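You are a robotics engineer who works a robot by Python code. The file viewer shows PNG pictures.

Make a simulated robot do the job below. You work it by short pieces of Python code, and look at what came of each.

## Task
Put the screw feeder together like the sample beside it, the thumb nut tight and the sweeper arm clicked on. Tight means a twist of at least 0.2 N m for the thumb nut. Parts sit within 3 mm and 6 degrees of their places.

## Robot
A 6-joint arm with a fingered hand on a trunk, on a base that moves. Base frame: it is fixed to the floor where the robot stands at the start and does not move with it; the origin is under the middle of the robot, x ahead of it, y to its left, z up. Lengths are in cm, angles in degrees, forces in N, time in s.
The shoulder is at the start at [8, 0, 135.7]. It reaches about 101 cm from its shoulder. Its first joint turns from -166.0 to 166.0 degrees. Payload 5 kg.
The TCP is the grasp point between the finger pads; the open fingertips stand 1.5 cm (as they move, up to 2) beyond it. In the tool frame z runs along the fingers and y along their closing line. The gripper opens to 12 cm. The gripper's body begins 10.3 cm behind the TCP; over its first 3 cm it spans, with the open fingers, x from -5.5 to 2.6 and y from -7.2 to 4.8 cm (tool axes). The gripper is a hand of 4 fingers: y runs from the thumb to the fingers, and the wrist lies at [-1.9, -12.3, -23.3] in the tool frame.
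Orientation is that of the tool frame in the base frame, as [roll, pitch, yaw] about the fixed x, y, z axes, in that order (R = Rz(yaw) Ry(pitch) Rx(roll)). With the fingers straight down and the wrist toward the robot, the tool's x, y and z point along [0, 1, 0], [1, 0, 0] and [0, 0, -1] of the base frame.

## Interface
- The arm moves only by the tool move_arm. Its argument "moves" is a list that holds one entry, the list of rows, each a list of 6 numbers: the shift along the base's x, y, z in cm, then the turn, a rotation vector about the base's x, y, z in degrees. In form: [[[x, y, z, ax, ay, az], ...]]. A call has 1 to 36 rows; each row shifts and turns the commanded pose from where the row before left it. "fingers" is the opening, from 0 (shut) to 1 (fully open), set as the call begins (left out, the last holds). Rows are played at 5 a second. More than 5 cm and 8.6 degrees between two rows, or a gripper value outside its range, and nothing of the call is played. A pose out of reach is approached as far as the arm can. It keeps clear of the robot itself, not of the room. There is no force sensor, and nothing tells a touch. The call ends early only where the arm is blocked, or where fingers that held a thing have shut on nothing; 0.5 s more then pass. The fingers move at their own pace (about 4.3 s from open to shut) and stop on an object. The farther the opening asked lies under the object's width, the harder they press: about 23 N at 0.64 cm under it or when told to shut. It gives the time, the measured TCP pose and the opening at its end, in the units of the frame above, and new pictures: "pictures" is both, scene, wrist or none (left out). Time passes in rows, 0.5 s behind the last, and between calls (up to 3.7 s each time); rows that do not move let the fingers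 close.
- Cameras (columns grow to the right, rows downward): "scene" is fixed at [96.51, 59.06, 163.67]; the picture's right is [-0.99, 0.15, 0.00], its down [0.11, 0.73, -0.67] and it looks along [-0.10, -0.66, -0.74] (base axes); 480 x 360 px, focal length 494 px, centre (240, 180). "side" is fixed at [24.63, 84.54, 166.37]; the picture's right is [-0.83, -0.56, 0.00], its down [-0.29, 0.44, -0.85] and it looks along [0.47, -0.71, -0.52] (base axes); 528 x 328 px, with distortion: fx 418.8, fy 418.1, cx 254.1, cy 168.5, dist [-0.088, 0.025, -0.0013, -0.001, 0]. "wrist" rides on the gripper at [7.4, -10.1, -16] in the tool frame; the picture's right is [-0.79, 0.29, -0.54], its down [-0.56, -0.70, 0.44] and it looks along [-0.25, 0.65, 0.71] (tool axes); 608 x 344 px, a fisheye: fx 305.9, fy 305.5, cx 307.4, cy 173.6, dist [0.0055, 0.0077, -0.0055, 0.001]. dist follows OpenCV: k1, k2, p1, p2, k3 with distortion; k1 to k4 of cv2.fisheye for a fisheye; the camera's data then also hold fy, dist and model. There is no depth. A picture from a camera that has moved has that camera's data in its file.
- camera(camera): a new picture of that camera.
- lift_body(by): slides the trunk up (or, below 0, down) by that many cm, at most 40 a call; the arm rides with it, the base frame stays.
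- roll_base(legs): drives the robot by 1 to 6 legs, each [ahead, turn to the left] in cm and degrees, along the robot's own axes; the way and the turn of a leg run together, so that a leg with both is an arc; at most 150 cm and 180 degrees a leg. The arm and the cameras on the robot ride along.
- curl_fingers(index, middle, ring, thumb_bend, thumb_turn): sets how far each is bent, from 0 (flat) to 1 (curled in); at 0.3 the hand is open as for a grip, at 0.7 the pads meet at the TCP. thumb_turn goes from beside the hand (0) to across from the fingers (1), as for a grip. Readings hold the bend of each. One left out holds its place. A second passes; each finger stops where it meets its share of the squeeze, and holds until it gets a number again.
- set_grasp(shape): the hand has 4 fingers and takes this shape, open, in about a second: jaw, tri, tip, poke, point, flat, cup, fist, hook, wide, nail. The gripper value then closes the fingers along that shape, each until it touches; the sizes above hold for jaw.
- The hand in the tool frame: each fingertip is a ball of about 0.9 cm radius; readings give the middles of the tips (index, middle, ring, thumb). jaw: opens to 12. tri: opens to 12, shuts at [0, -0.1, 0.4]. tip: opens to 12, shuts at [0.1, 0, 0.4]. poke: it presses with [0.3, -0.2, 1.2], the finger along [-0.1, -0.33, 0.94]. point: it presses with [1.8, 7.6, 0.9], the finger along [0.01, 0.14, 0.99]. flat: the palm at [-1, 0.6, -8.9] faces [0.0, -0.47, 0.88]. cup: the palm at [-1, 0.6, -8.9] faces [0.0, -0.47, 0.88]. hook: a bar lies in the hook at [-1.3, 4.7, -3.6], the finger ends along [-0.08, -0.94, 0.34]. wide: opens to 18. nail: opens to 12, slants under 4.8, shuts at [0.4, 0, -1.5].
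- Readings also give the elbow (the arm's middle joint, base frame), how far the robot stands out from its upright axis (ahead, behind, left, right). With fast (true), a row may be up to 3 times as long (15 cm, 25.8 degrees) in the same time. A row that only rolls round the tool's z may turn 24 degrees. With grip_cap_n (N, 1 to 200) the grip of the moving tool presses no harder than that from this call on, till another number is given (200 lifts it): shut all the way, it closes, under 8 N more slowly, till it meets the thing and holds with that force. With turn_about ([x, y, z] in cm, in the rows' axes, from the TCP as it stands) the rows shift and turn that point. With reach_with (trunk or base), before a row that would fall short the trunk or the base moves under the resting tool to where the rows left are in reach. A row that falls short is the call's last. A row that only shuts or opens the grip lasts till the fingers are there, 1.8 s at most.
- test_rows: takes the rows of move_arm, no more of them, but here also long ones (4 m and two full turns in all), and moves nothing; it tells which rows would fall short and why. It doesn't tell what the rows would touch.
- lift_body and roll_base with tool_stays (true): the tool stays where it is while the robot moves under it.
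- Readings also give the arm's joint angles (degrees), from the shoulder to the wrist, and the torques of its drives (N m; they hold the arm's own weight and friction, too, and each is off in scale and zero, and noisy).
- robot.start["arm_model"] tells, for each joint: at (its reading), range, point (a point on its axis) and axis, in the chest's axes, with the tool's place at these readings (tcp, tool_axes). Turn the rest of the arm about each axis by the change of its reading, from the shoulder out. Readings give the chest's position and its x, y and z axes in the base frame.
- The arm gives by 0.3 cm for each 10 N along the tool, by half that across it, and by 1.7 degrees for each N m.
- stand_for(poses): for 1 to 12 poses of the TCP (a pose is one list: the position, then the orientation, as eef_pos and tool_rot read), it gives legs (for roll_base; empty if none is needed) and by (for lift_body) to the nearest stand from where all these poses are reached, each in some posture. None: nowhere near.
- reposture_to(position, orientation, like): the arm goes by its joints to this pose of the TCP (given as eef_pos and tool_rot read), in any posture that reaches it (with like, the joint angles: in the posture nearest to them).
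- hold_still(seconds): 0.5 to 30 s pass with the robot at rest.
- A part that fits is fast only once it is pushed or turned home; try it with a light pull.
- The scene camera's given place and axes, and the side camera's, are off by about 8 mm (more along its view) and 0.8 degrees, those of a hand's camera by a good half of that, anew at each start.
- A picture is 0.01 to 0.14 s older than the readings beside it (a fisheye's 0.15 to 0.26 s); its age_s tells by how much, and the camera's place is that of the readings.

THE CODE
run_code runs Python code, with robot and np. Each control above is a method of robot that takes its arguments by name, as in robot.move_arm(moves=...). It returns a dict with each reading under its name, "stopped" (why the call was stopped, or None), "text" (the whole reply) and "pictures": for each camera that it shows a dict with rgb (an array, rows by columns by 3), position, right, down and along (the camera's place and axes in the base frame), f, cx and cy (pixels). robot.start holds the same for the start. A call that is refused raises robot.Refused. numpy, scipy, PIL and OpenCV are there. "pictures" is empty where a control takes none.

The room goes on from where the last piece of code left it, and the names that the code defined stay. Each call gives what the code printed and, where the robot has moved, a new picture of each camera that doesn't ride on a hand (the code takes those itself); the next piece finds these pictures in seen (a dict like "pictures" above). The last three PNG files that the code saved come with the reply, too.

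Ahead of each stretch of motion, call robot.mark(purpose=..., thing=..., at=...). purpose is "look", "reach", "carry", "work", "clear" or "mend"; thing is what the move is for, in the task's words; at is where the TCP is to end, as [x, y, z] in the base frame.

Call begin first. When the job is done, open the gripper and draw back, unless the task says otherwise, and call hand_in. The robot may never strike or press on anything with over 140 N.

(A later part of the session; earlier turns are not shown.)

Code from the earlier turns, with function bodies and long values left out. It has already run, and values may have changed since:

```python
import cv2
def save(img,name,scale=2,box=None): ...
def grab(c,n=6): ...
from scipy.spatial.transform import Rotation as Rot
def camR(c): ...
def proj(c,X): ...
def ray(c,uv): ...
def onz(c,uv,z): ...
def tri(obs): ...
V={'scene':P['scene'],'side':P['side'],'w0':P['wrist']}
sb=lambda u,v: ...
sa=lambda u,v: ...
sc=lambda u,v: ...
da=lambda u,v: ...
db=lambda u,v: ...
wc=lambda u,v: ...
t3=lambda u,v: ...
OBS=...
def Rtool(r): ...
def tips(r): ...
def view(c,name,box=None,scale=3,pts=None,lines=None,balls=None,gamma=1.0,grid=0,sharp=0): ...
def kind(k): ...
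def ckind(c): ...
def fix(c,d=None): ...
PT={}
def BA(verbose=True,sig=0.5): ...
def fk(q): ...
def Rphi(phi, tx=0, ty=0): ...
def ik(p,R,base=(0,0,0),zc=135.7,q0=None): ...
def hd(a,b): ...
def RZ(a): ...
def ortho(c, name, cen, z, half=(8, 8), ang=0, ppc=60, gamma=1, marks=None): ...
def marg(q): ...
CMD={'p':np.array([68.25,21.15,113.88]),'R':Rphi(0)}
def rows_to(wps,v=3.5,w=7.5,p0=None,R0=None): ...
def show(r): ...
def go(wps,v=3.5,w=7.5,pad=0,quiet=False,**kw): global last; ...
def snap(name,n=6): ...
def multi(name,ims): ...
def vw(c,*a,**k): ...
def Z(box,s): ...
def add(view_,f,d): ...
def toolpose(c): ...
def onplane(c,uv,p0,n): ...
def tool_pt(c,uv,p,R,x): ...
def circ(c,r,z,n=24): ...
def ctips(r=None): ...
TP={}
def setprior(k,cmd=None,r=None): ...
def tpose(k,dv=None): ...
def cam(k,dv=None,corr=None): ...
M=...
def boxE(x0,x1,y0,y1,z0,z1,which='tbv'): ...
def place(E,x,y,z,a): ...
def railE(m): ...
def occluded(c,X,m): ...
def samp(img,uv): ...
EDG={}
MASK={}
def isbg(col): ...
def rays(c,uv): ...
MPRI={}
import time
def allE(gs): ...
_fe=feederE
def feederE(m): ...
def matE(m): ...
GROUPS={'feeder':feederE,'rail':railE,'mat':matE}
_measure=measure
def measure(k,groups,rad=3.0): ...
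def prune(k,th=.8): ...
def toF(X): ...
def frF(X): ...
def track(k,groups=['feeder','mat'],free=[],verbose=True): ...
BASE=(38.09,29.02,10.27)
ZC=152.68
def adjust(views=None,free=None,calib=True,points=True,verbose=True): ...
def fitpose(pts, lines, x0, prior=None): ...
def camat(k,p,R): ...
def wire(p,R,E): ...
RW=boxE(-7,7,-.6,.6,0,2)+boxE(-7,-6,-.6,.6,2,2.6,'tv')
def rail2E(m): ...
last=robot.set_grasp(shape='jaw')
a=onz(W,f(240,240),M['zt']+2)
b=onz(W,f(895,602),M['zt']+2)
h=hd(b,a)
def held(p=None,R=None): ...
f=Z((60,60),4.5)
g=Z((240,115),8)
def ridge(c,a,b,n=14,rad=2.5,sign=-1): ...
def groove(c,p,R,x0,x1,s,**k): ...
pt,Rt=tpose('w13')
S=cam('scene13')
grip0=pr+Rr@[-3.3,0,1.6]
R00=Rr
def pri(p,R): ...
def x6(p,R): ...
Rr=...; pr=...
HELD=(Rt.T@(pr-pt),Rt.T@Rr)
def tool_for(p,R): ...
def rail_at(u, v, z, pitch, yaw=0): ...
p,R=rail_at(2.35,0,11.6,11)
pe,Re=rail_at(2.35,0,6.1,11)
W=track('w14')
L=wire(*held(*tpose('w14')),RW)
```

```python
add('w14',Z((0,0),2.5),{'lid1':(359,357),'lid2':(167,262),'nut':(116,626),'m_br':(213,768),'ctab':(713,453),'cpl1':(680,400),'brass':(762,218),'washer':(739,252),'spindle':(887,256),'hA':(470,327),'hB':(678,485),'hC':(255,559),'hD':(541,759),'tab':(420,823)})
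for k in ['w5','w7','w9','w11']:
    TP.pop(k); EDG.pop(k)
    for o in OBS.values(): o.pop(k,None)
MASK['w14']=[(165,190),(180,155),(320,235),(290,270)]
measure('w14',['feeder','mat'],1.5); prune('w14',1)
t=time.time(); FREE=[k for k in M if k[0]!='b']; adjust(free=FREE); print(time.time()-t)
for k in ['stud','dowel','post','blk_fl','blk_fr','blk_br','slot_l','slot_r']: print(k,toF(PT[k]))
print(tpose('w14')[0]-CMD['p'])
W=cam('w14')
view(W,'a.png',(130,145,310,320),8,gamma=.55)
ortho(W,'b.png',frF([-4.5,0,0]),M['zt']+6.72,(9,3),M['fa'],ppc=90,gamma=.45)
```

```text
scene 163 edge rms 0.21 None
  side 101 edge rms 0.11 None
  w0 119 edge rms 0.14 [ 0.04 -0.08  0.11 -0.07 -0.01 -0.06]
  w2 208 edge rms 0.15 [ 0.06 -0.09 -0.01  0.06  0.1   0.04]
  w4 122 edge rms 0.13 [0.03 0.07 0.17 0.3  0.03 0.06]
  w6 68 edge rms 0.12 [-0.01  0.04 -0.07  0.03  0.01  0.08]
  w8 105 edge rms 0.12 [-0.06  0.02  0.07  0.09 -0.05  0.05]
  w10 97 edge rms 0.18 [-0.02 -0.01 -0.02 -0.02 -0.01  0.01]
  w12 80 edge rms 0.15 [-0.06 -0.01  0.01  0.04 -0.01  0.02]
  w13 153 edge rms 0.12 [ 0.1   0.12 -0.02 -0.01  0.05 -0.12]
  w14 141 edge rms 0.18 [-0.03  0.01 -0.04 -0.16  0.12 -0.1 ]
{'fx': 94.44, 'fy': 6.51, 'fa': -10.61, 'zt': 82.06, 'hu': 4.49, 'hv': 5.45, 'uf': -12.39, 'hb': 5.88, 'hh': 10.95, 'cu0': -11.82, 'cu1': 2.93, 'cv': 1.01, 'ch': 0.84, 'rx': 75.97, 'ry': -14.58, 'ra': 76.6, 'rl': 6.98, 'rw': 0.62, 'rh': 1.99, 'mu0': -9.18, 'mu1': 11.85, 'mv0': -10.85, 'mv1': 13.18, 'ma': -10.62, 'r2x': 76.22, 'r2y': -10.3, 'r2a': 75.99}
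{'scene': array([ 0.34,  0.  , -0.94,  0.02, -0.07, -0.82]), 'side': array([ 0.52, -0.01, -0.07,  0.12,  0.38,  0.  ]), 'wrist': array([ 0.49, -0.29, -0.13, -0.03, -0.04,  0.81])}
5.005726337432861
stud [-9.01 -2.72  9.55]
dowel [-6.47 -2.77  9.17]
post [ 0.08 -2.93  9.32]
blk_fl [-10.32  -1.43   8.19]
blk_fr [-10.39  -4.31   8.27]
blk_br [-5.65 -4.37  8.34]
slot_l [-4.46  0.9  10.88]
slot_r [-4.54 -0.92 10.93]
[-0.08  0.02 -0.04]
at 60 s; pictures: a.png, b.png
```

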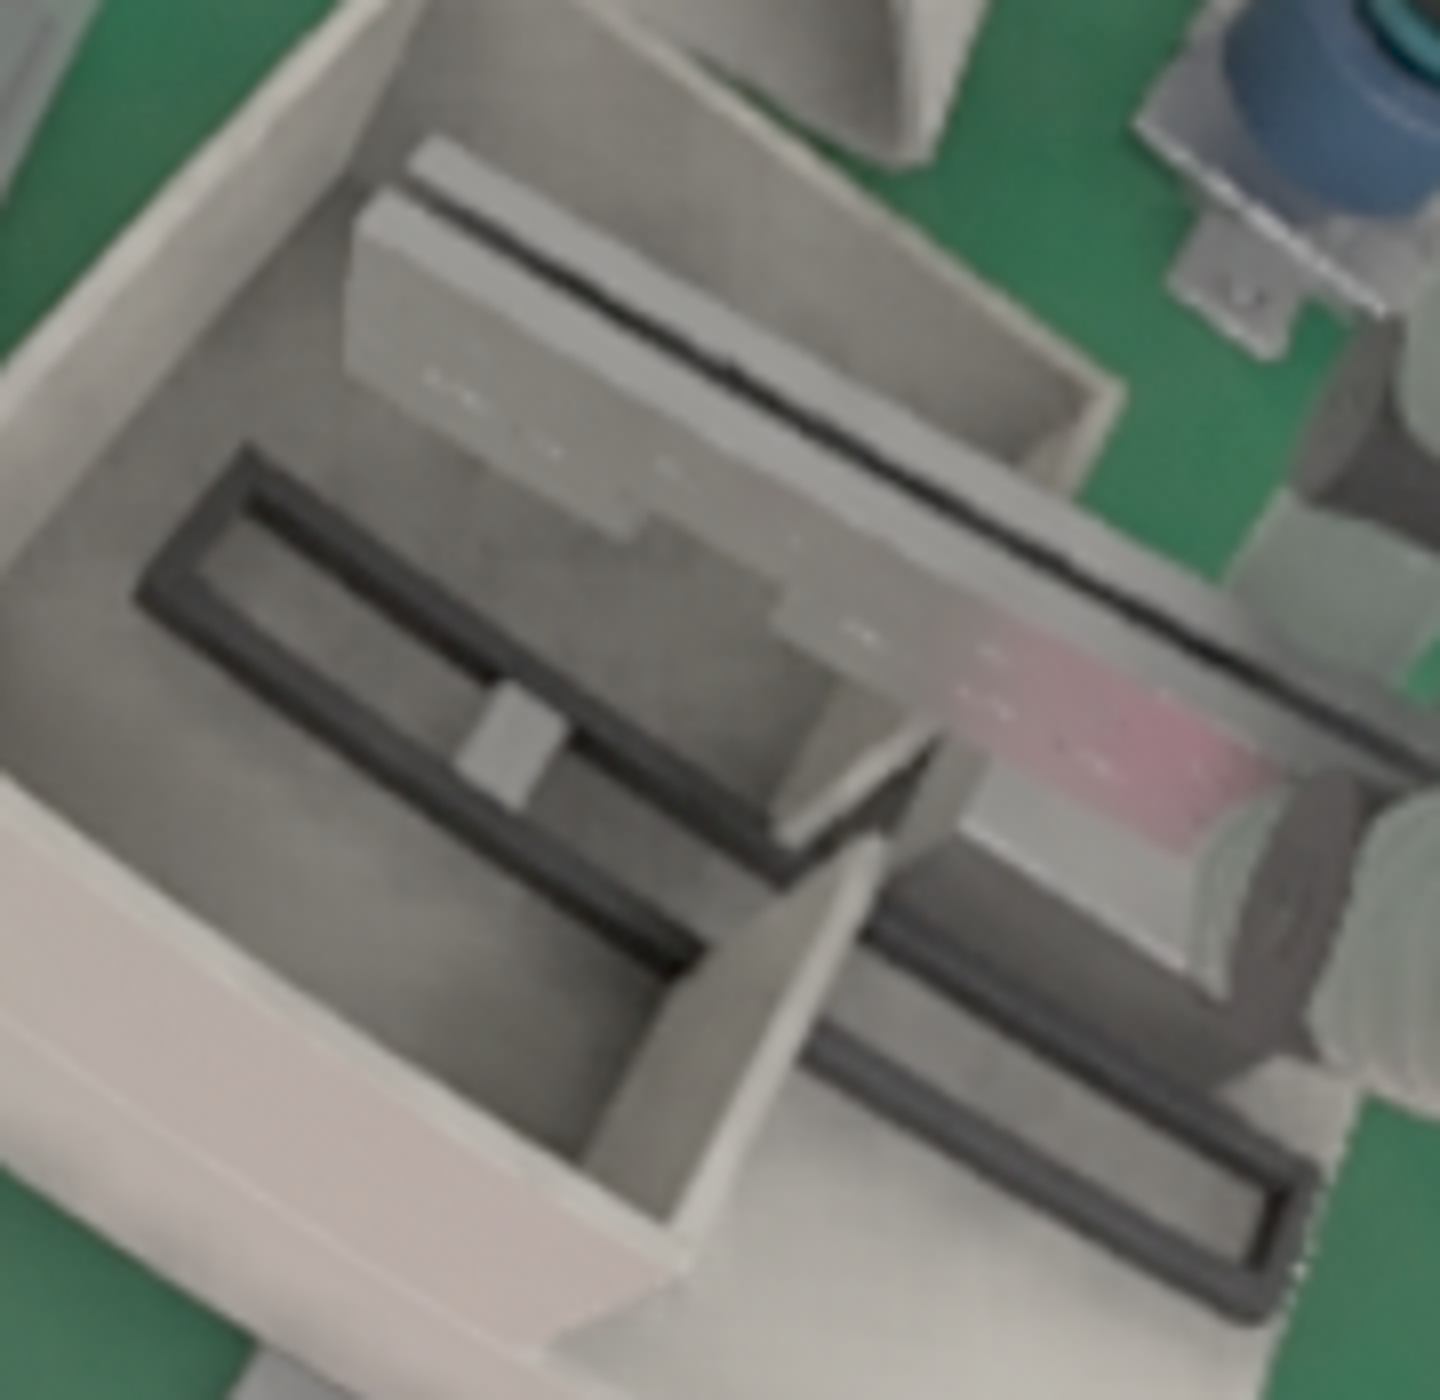

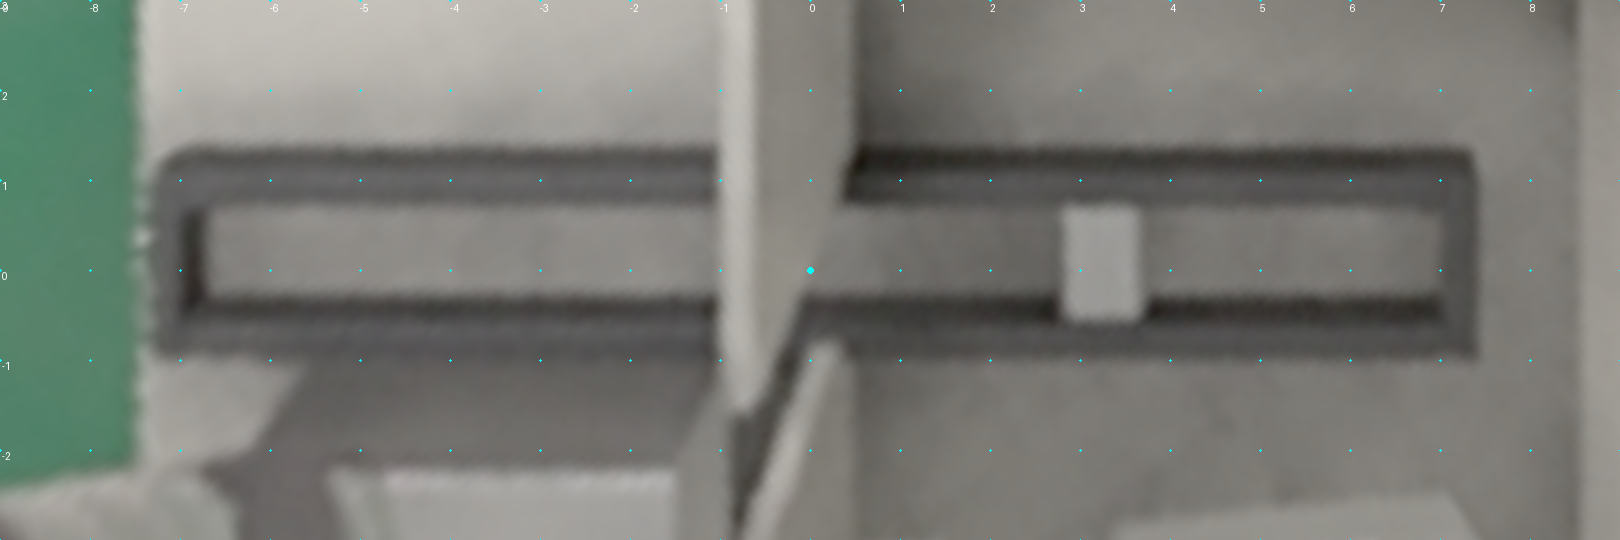

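```python
M.update(cz=6.0,ch=.72,ct=.36,cvo=0.)
def feederE(m):
    E,T=_fe(m); E=E[:-12]; T=T[:-12]; z0=m['cz']; z1=z0+m['ch']; t=m['ct']; o=m['cvo']
    e=boxE(m['cu0'],m['cu1'],o-m['cv'],o+m['cv'],z0,z1,'tb')+boxE(m['cu0']+t,m['cu1']-t,o-m['cv']+t,o+m['cv']-t,z0,z1,'tb')
    return np.concatenate([E,place(e,m['fx'],m['fy'],m['zt'],m['fa'])]),T+['dark']*16
GROUPS['feeder']=feederE
EXTRA=[]
def occluded(c,X,m):
    o=(c['position']-[m['fx'],m['fy'],m['zt']])@RZ(m['fa']); Q=(X-[m['fx'],m['fy'],m['zt']])@RZ(m['fa']); d=o-Q
    hu,hv,hb,hh=m['hu'],m['hv'],m['hb'],m['hh']; z1=m['cz']+m['ch']; t=m['ct']; a,b=m['cvo']-m['cv'],m['cvo']+m['cv']
    bx=[(m['uf'],hu,-hv,hv,0,hb),(-hu,hu,hv-.3,hv,0,hh),(-hu,hu,-hv,-hv+.3,0,hh),(hu-.3,hu,-hv,hv,0,hh),(-hu,-hu+.3,.85,hv,0,hh),(-hu,-hu+.3,-hv,-.85,0,hh),
        (m['cu0'],m['cu1'],a,a+t,0,z1),(m['cu0'],m['cu1'],b-t,b,0,z1),(m['cu0'],m['cu0']+t,a,b,0,z1),(m['cu1']-t,m['cu1'],a,b,0,z1),(-10.55,-5.4,-4.5,-1.25,0,8.45)]+EXTRA
    occ=np.zeros(len(X),bool)
    for b in bx:
        lo=np.array(b[0::2])+.02; hi=np.array(b[1::2])-.02
        t0=(lo-Q)/d; t1=(hi-Q)/d; a=np.minimum(t0,t1).max(1); e=np.maximum(t0,t1).min(1)
        occ|=(e>np.maximum(a,0))
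    return occ
def measure(k,groups,rad=3.0):
    _measure(k,groups,rad); c=cam(k); o=toF(c['position']); n0=len(_fe(M)[0])-12; out=[]
    side=[o[1]<-1,o[0]>M['cu1'],o[1]>1,o[0]<M['cu0']]  # camera is outside of that side
    for g,i,uv,s in EDG[k]:
        if g=='feeder' and i>=n0:
            j=i-n0; inner=j>=8; sd=side[(j%8)//2]; top=j%2==0
            if (top!=sd)==inner: continue   # only outlines against the light floor
        out.append((g,i,uv,0))
    EDG[k]=out; return len(out)
GR={'scene':['feeder','rail','mat'],'side':['feeder','mat'],'w0':['feeder','rail','mat'],'w2':['feeder','rail','mat'],'w4':['feeder','rail','mat'],'w10':['feeder','rail2']}
FREE=[k for k in M if k[0]!='b']; MPRI['cvo']=(0,.03)
for it in range(2):
    for k in EDG: measure(k,GR.get(k,['feeder','mat']),1.5); prune(k,1.2 if it==0 else .6)
    adjust(free=FREE,verbose=it==1)
W=cam('w14'); S=cam('scene14'); pt,Rt=tpose('w14'); pr,Rr=held(pt,Rt); grip0=pr+Rr@[-3.3,0,1.6]; R00=Rr
f=Z((130,145),8)
def report():
    print('rear bottom',toF(pr+Rr@[7,0,0]),'front bottom',toF(pr+Rr@[-7,0,0]),'rpy',Rot.from_matrix(RZ(-M['fa'])@Rr).as_euler('xyz',degrees=True))
report()
pr,Rr=fitpose([(W,(7,-.6,2),f(432,133),.6),(W,(7,.6,2),f(353,228),.6),(W,(7,.6,0),f(345,362),.6)],groove(W,pr,Rr,6.5,-2,.4)+[(W,(7,.6,0),(0,.6,0),f(*uv),.4) for uv in [(622,541),(775,628),(1180,860)]],x6(pr,Rr),pri)
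report()
view(W,'a.png',(130,145,310,320),7,gamma=.55,lines=wire(pr,Rr,RW)+allE(['feeder'])[-16:])
view(S,'b.png',(180,205,280,260),14,gamma=.55,lines=wire(pr,Rr,RW)+allE(['feeder'])[-16:])
```

```text
scene 200 edge rms 0.2 None
  side 110 edge rms 0.12 None
  w0 120 edge rms 0.13 [ 0.03 -0.08  0.12 -0.06 -0.02 -0.05]
  w2 240 edge rms 0.15 [ 0.05 -0.1  -0.01  0.07  0.07  0.05]
  w4 127 edge rms 0.13 [0.04 0.08 0.16 0.26 0.01 0.04]
  w6 67 edge rms 0.12 [-0.02  0.05 -0.06  0.01  0.01  0.05]
  w8 112 edge rms 0.12 [-0.05  0.03  0.06  0.05 -0.06  0.03]
  w10 103 edge rms 0.14 [-0.01 -0.02 -0.02  0.01  0.02  0.04]
  w12 83 edge rms 0.15 [-0.04  0.01 -0.    0.01 -0.01  0.  ]
  w13 182 edge rms 0.13 [ 0.09  0.13 -0.02 -0.02  0.03 -0.14]
  w14 196 edge rms 0.13 [-0.02 -0.01 -0.05 -0.07  0.07 -0.07]
{'fx': 94.47, 'fy': 6.52, 'fa': -10.63, 'zt': 82.05, 'hu': 4.5, 'hv': 5.46, 'uf': -12.4, 'hb': 5.85, 'hh': 10.97, 'cu0': -11.87, 'cu1': 2.94, 'cv': 1.02, 'ch': 0.8, 'rx': 75.99, 'ry': -14.56, 'ra': 76.6, 'rl': 6.99, 'rw': 0.62, 'rh': 1.96, 'mu0': -9.18, 'mu1': 11.88, 'mv0': -10.83, 'mv1': 13.22, 'ma': -10.62, 'r2x': 76.27, 'r2y': -10.32, 'r2a': 76.22, 'cz': 5.92, 'ct': 0.33, 'cvo': -0.01}
{'scene': array([ 0.38, -0.12, -1.  , -0.06, -0.1 , -0.81]), 'side': array([ 0.6 , -0.07, -0.15,  0.1 ,  0.34,  0.01]), 'wrist': array([ 0.49, -0.29, -0.13, -0.03, -0.04,  0.82])}
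rear bottom [ 2.21 -0.01 11.56] front bottom [-11.52   0.02  14.29] rpy [-0.03 11.23 -0.11]
pose [ 89.86   7.37  94.9    0.4   12.15 -12.47] sd [0.02 0.04 0.06 0.71 0.83 0.64] 
 res [ 1.   0.6  1.  -1.7 -1.5  0.4  0.1 -0.4 -0.5 -0.2  0.1 -0.3 -0.3 -0.1  0.1 -0.6 -0.   0.4 -0.5  0.2  0.7 -0.2  1.3  0.3  0.9 -0.3  0.4]
rear bottom [ 2.15 -0.23 11.38] front bottom [-11.53   0.21  14.33] rpy [ 0.4  12.15 -1.84]
at 60 s; pictures: a.png, b.png
```

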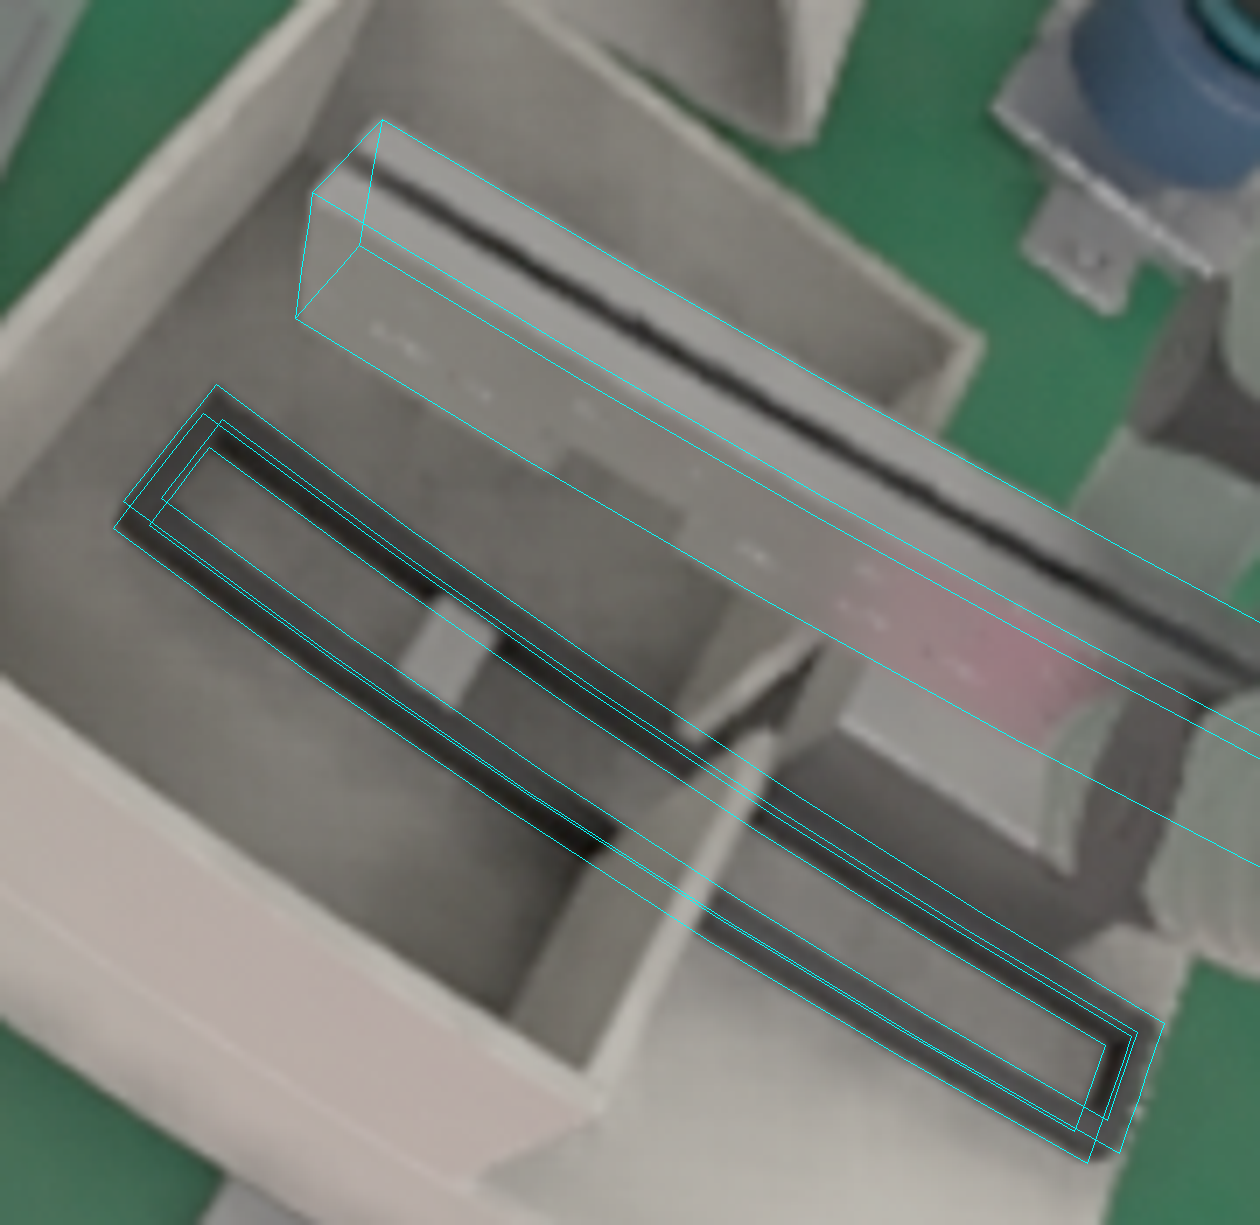

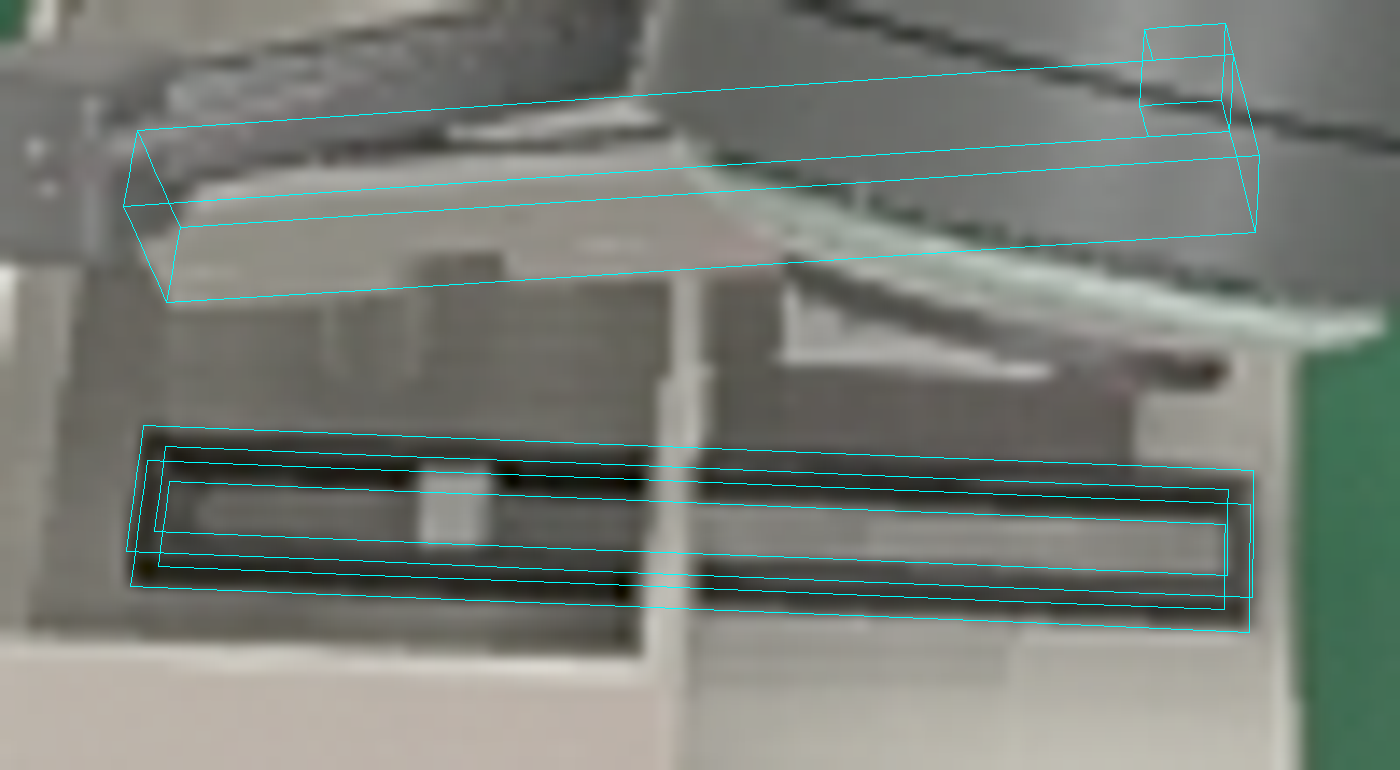

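```python
HELD=(Rt.T@(pr-pt),Rt.T@Rr)
CMD['p']=pt.copy(); CMD['R']=Rt.copy()
r=go([rail_at(2.3,0,10.2,11)+(.7,),rail_at(2.3,0,7.2,11)+(.8,)],pad=2)
snap('w15',6); MASK['w15']=[(168,192),(180,158),(320,235),(290,268)]; W=track('w15'); V['scene15']=grab('scene',2); V['side15']=grab('side',2)
pt,Rt=tpose('w15'); pr,Rr=held(pt,Rt); report()
L=wire(pr,Rr,RW)
view(W,'a.png',(145,140,325,300),8,gamma=.55,pts=[pr+Rr@q for q in [(7,-.6,2),(7,.6,2),(7,.6,0),(0,0,2),(0,.6,0)]])
multi('b.png',[vw(cam('scene15'),(175,200,285,270),8,lines=L,gamma=.6),vw(cam('side15'),(175,180,250,250),8,lines=L,gamma=.6)])
```

```text
t 61.9 stopped None cmd [87.81  7.76 92.8 ] err [ 0.11 -0.14 -0.01] rot err [ 0.13 -0.16  0.03] w 0.68
  q [20.9, 6.1, 0.0, 93.9, -43.4, -93.8, 79.4] tq [0.84, 10.89, 0.24, 7.37, -1.94, 0.44, -0.18] chest [37.88, 29.02, 152.56]
  tips [[0.86, 1.14, 0.5], [-1.42, 1.11, 0.41], [-3.54, 0.88, 0.01], [0.06, -1.37, 0.36]] bend [0.68, 0.7, 0.7, 0.66, 1.0]
w15 cam in cmd tool [  7.44  -9.98 -16.05] in read tool [  7.37 -10.14 -16.03]
  w15 108 edge rms 0.16 [ 0.02 -0.04  0.   -0.02  0.08 -0.07]
  true-cmd [ 0.07 -0.12 -0.  ] [ 0.04 -0.01 -0.05]
rear bottom [ 2.39 -0.11  7.2 ] front bottom [-11.35  -0.1    9.87] rpy [ 0.04 10.99 -0.05]
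at 62 s; pictures: scene, side, a.png, b.png
```

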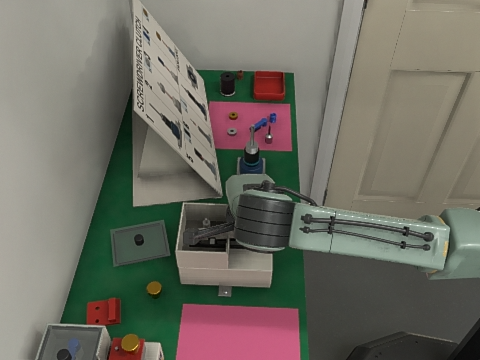

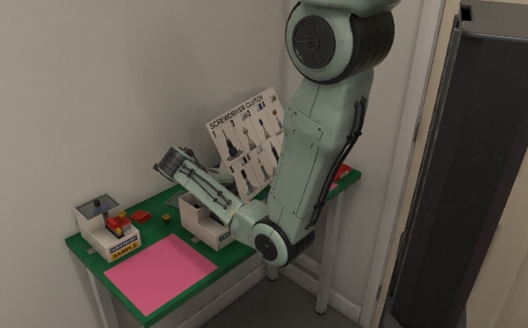

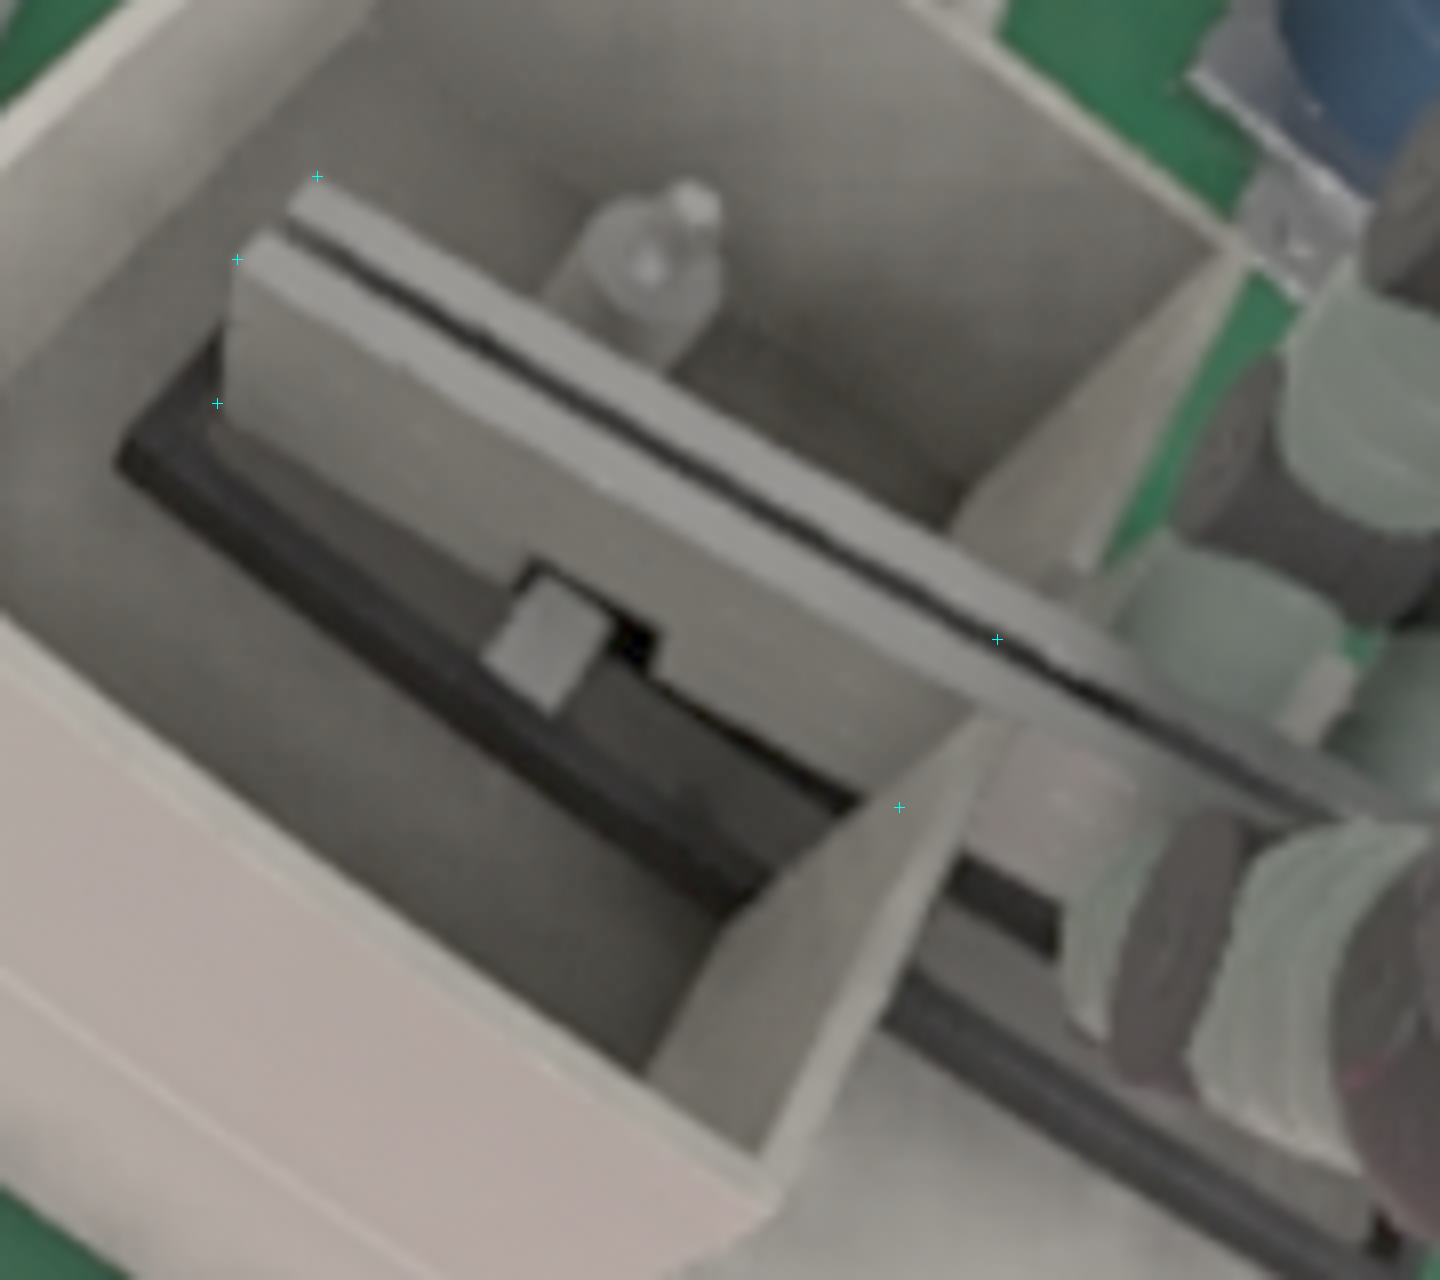

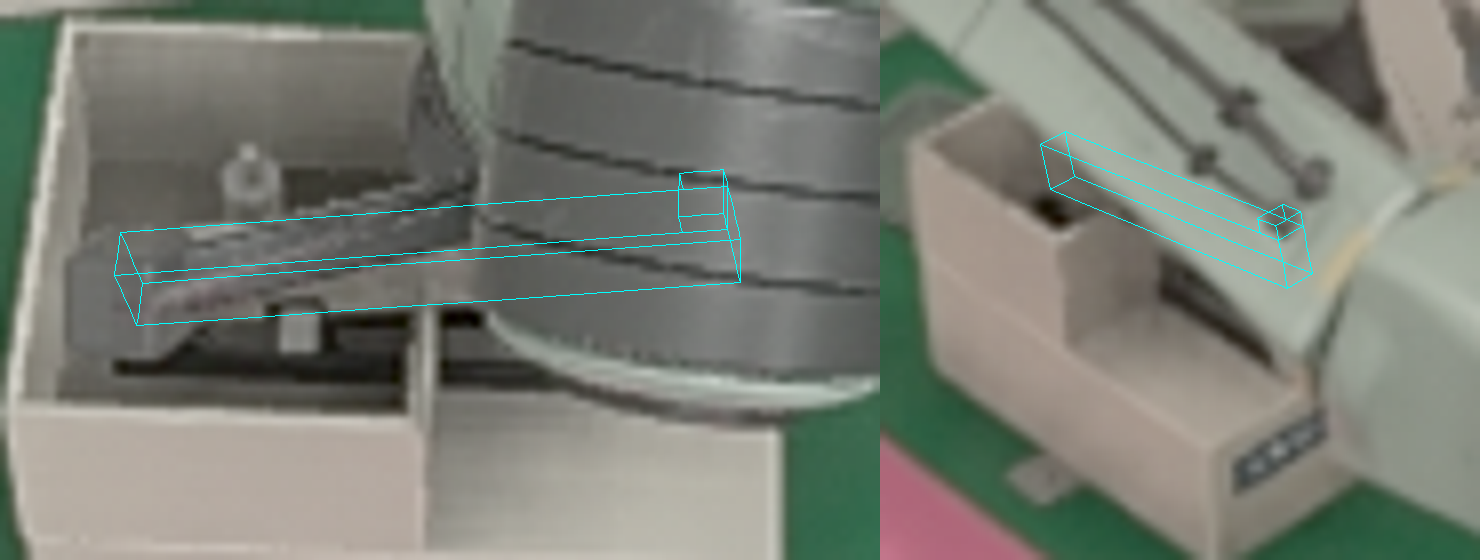

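```python
f=Z((145,140),8); add('w15',f,{'post':(694,204),'ctab':(1300,235)})
CMD['p']=pt.copy(); CMD['R']=Rt.copy()
r=go([rail_at(2.35,0.01,7.05,11)+(.3,),rail_at(2.35,0.01,6.2,11)+(.25,)],pad=2)
snap('w16',6); MASK['w16']=MASK['w15']; W=track('w16')
pt,Rt=tpose('w16'); pr,Rr=held(pt,Rt); report()
view(W,'a.png',(145,140,325,300),8,gamma=.55,pts=[pr+Rr@q for q in [(7,-.6,2),(7,.6,2),(7,.6,0),(0,0,2),(0,.6,0)]])
print(toF(pt+np.array(last['fingertips'])@Rt.T))
```

```text
t 63.4 stopped None cmd [87.87  7.76 91.8 ] err [-0.06  0.09 -0.01] rot err [ 0.11 -0.36 -0.06] w 0.67
  q [20.7, 5.8, 0.0, 92.6, -43.4, -92.7, 80.8] tq [1.55, 9.92, 0.39, 7.15, -1.76, 0.4, -0.24] chest [37.85, 29.03, 152.56]
  tips [[0.86, 1.14, 0.5], [-1.42, 1.11, 0.41], [-3.58, 1.02, 0.01], [-0.03, -1.35, 0.28]] bend [0.69, 0.69, 0.7, 0.66, 1.0]
w16 cam in cmd tool [  7.31 -10.04 -16.18] in read tool [  7.45 -10.01 -16.11]
  w16 94 edge rms 0.18 [ 0.02  0.04  0.04 -0.02  0.04 -0.02]
  true-cmd [0.01 0.05 0.06] [ 0.01 -0.23 -0.05]
rear bottom [2.37 0.06 6.29] front bottom [-11.39   0.07   8.91] rpy [ 0.05 10.78 -0.04]
[[ -5.76  -1.06   9.45]
 [ -8.03  -1.21   9.54]
 [-10.19  -1.27   9.93]
 [ -6.86   1.35   9.38]]
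at 63 s; pictures: scene, side, a.png
```

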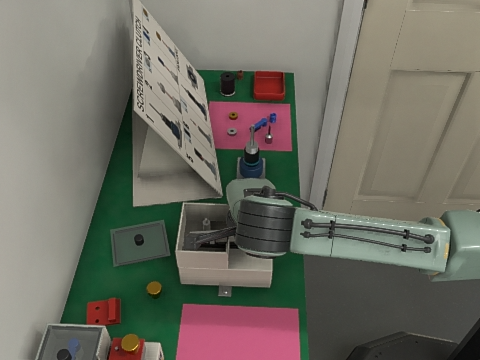

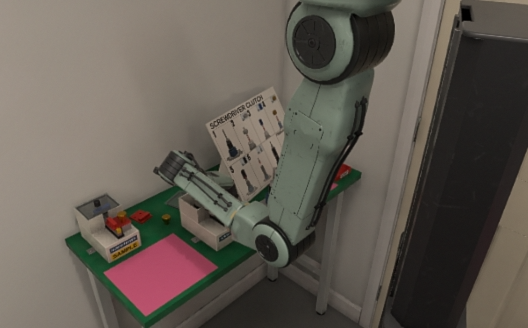

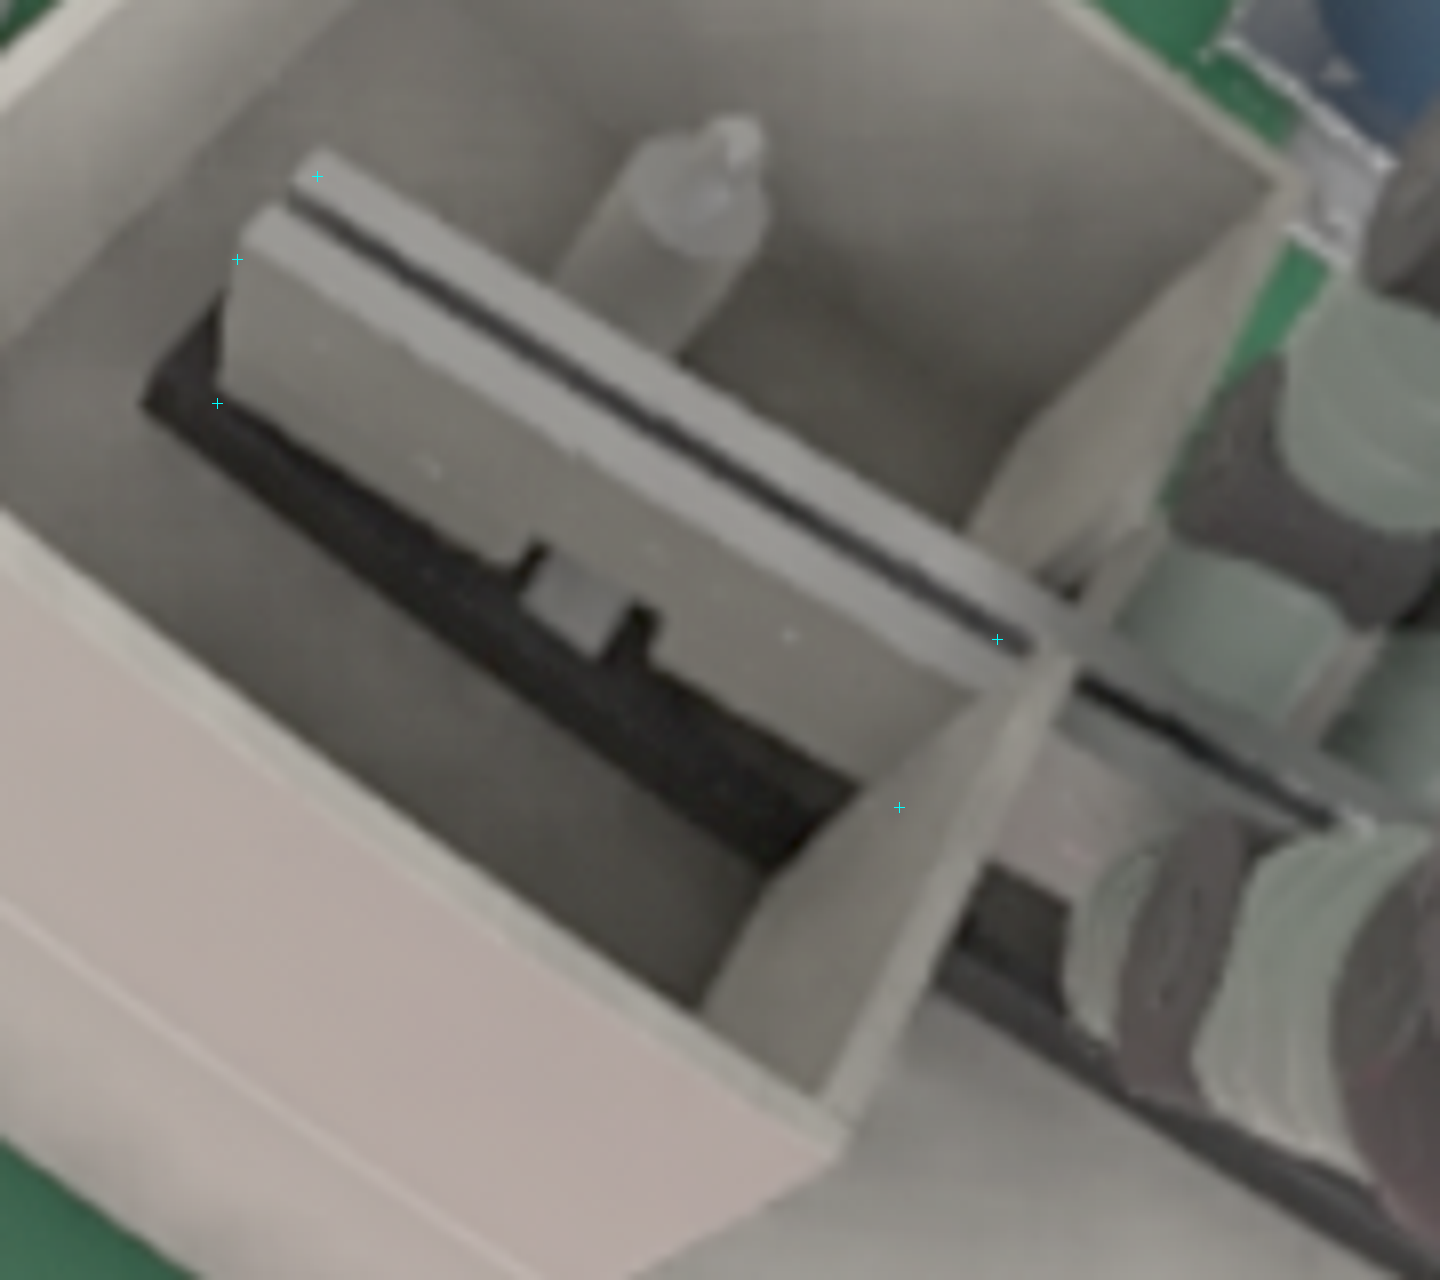

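```python
for z in [6.0,6.3,6.72]:
    print(z,toF(onz(W,f(217,386),M['zt']+z)),toF(onz(W,f(322,146),M['zt']+z+1.97)),toF(onz(W,f(240,238),M['zt']+z+1.97)))
p0,R0_=held(pt,Rt); grip0=p0+R0_@[-3.3,0,1.6]; R00=R0_
pr,Rr=fitpose([(W,(7,-.6,2),f(322,146),.6),(W,(7,.6,2),f(240,238),.6),(W,(7,.6,0),f(217,386),.6)],groove(W,p0,R0_,6.5,0,.4,rad=4)+[(W,(7,.6,0),(0,.6,0),f(*uv),.4) for uv in [(498,568),(650,660),(860,787)]],x6(p0,R0_),pri)
report()
a=ortho(W,None,frF([-.5,0,0]),M['zt']+6.72,(5,3),M['fa'],ppc=130,gamma=.4); a.save('a.png')
```

```text
6.0 [2.53 0.33 6.  ] [ 2.95 -1.06  7.97] [2.91 0.26 7.97]
6.3 [2.48 0.52 6.3 ] [ 2.89 -0.82  8.27] [2.85 0.48 8.27]
6.72 [2.41 0.78 6.72] [ 2.81 -0.5   8.69] [2.77 0.77 8.69]
pose [ 90.12   7.5   89.77   2.38   8.63 -10.48] sd [0.02 0.04 0.06 0.76 0.89 0.69] 
 res [ 0.3  1.3  0.9 -1.1 -1.2 -0.8 -0.2 -0.4 -0.3 -0.3 -0.1  0.   0.2 -0.2 -0.1 -0.   0.1  0.1 -0.3 -0.2  0.6  0.2  0.8 -0.2  0.4  0.2  1.1]
rear bottom [2.47 0.18 6.68] front bottom [-11.37   0.14   8.78] rpy [2.38 8.63 0.15]
at 63 s; pictures: a.png
```

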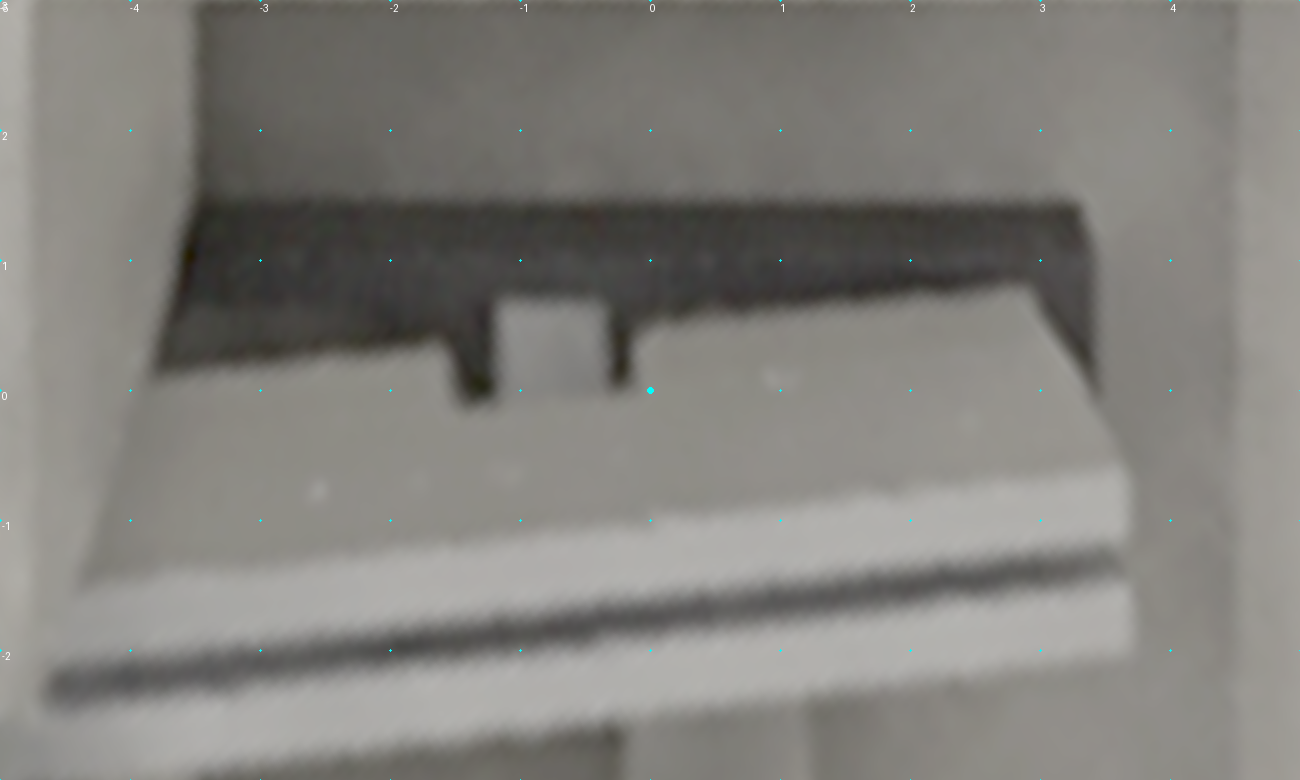

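```python
HELD0=HELD; HELD=(Rt.T@(pr-pt),Rt.T@Rr)
CMD['p']=pt.copy(); CMD['R']=Rt.copy()
r=go([rail_at(2.40,0.0,6.85,9.8)+(.2,),rail_at(2.40,0.0,6.25,10.8)+(.2,)],pad=2,w=1)
snap('w17',6); MASK['w17']=MASK['w15']; W=track('w17')
pt,Rt=tpose('w17'); pr,Rr=held(pt,Rt); report()
view(W,'a.png',(145,140,325,300),7,gamma=.55,pts=[pr+Rr@q for q in [(7,-.6,2),(7,.6,2),(7,.6,0),(0,0,2),(0,.6,0)]])
ortho(W,'b.png',frF([-.5,0,0]),M['zt']+6.72,(5,3),M['fa'],ppc=100,gamma=.4)
print(toF(pt+np.array(last['fingertips'])@Rt.T))
```

```text
t 65.1 stopped None cmd [87.92  7.72 91.78] err [0.   0.11 0.1 ] rot err [-0.04  0.02  0.18] w 0.67
  q [19.6, 7.1, 0.0, 90.1, -46.0, -93.8, 80.3] tq [1.25, 11.96, -0.09, 7.38, -2.05, 0.34, -0.22] chest [37.87, 29.03, 152.56]
  tips [[0.86, 1.14, 0.5], [-1.42, 1.11, 0.41], [-3.62, 0.9, 0.08], [-0.03, -1.35, 0.28]] bend [0.69, 0.69, 0.7, 0.66, 1.0]
w17 cam in cmd tool [  7.29 -10.04 -16.02] in read tool [  7.34  -9.91 -15.91]
  w17 82 edge rms 0.22 [ 0.07 -0.03 -0.03 -0.03 -0.    0.02]
  true-cmd [ 0.04 -0.02  0.  ] [-0.07  0.02  0.12]
rear bottom [2.44 0.   6.25] front bottom [-11.31  -0.02   8.88] rpy [-0.07 10.8   0.11]
[[ -5.66  -1.16   9.39]
 [ -7.93  -1.33   9.57]
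 [-10.13  -1.27   9.95]
 [ -6.79   1.24   9.26]]
at 65 s; pictures: scene, side, a.png, b.png
```

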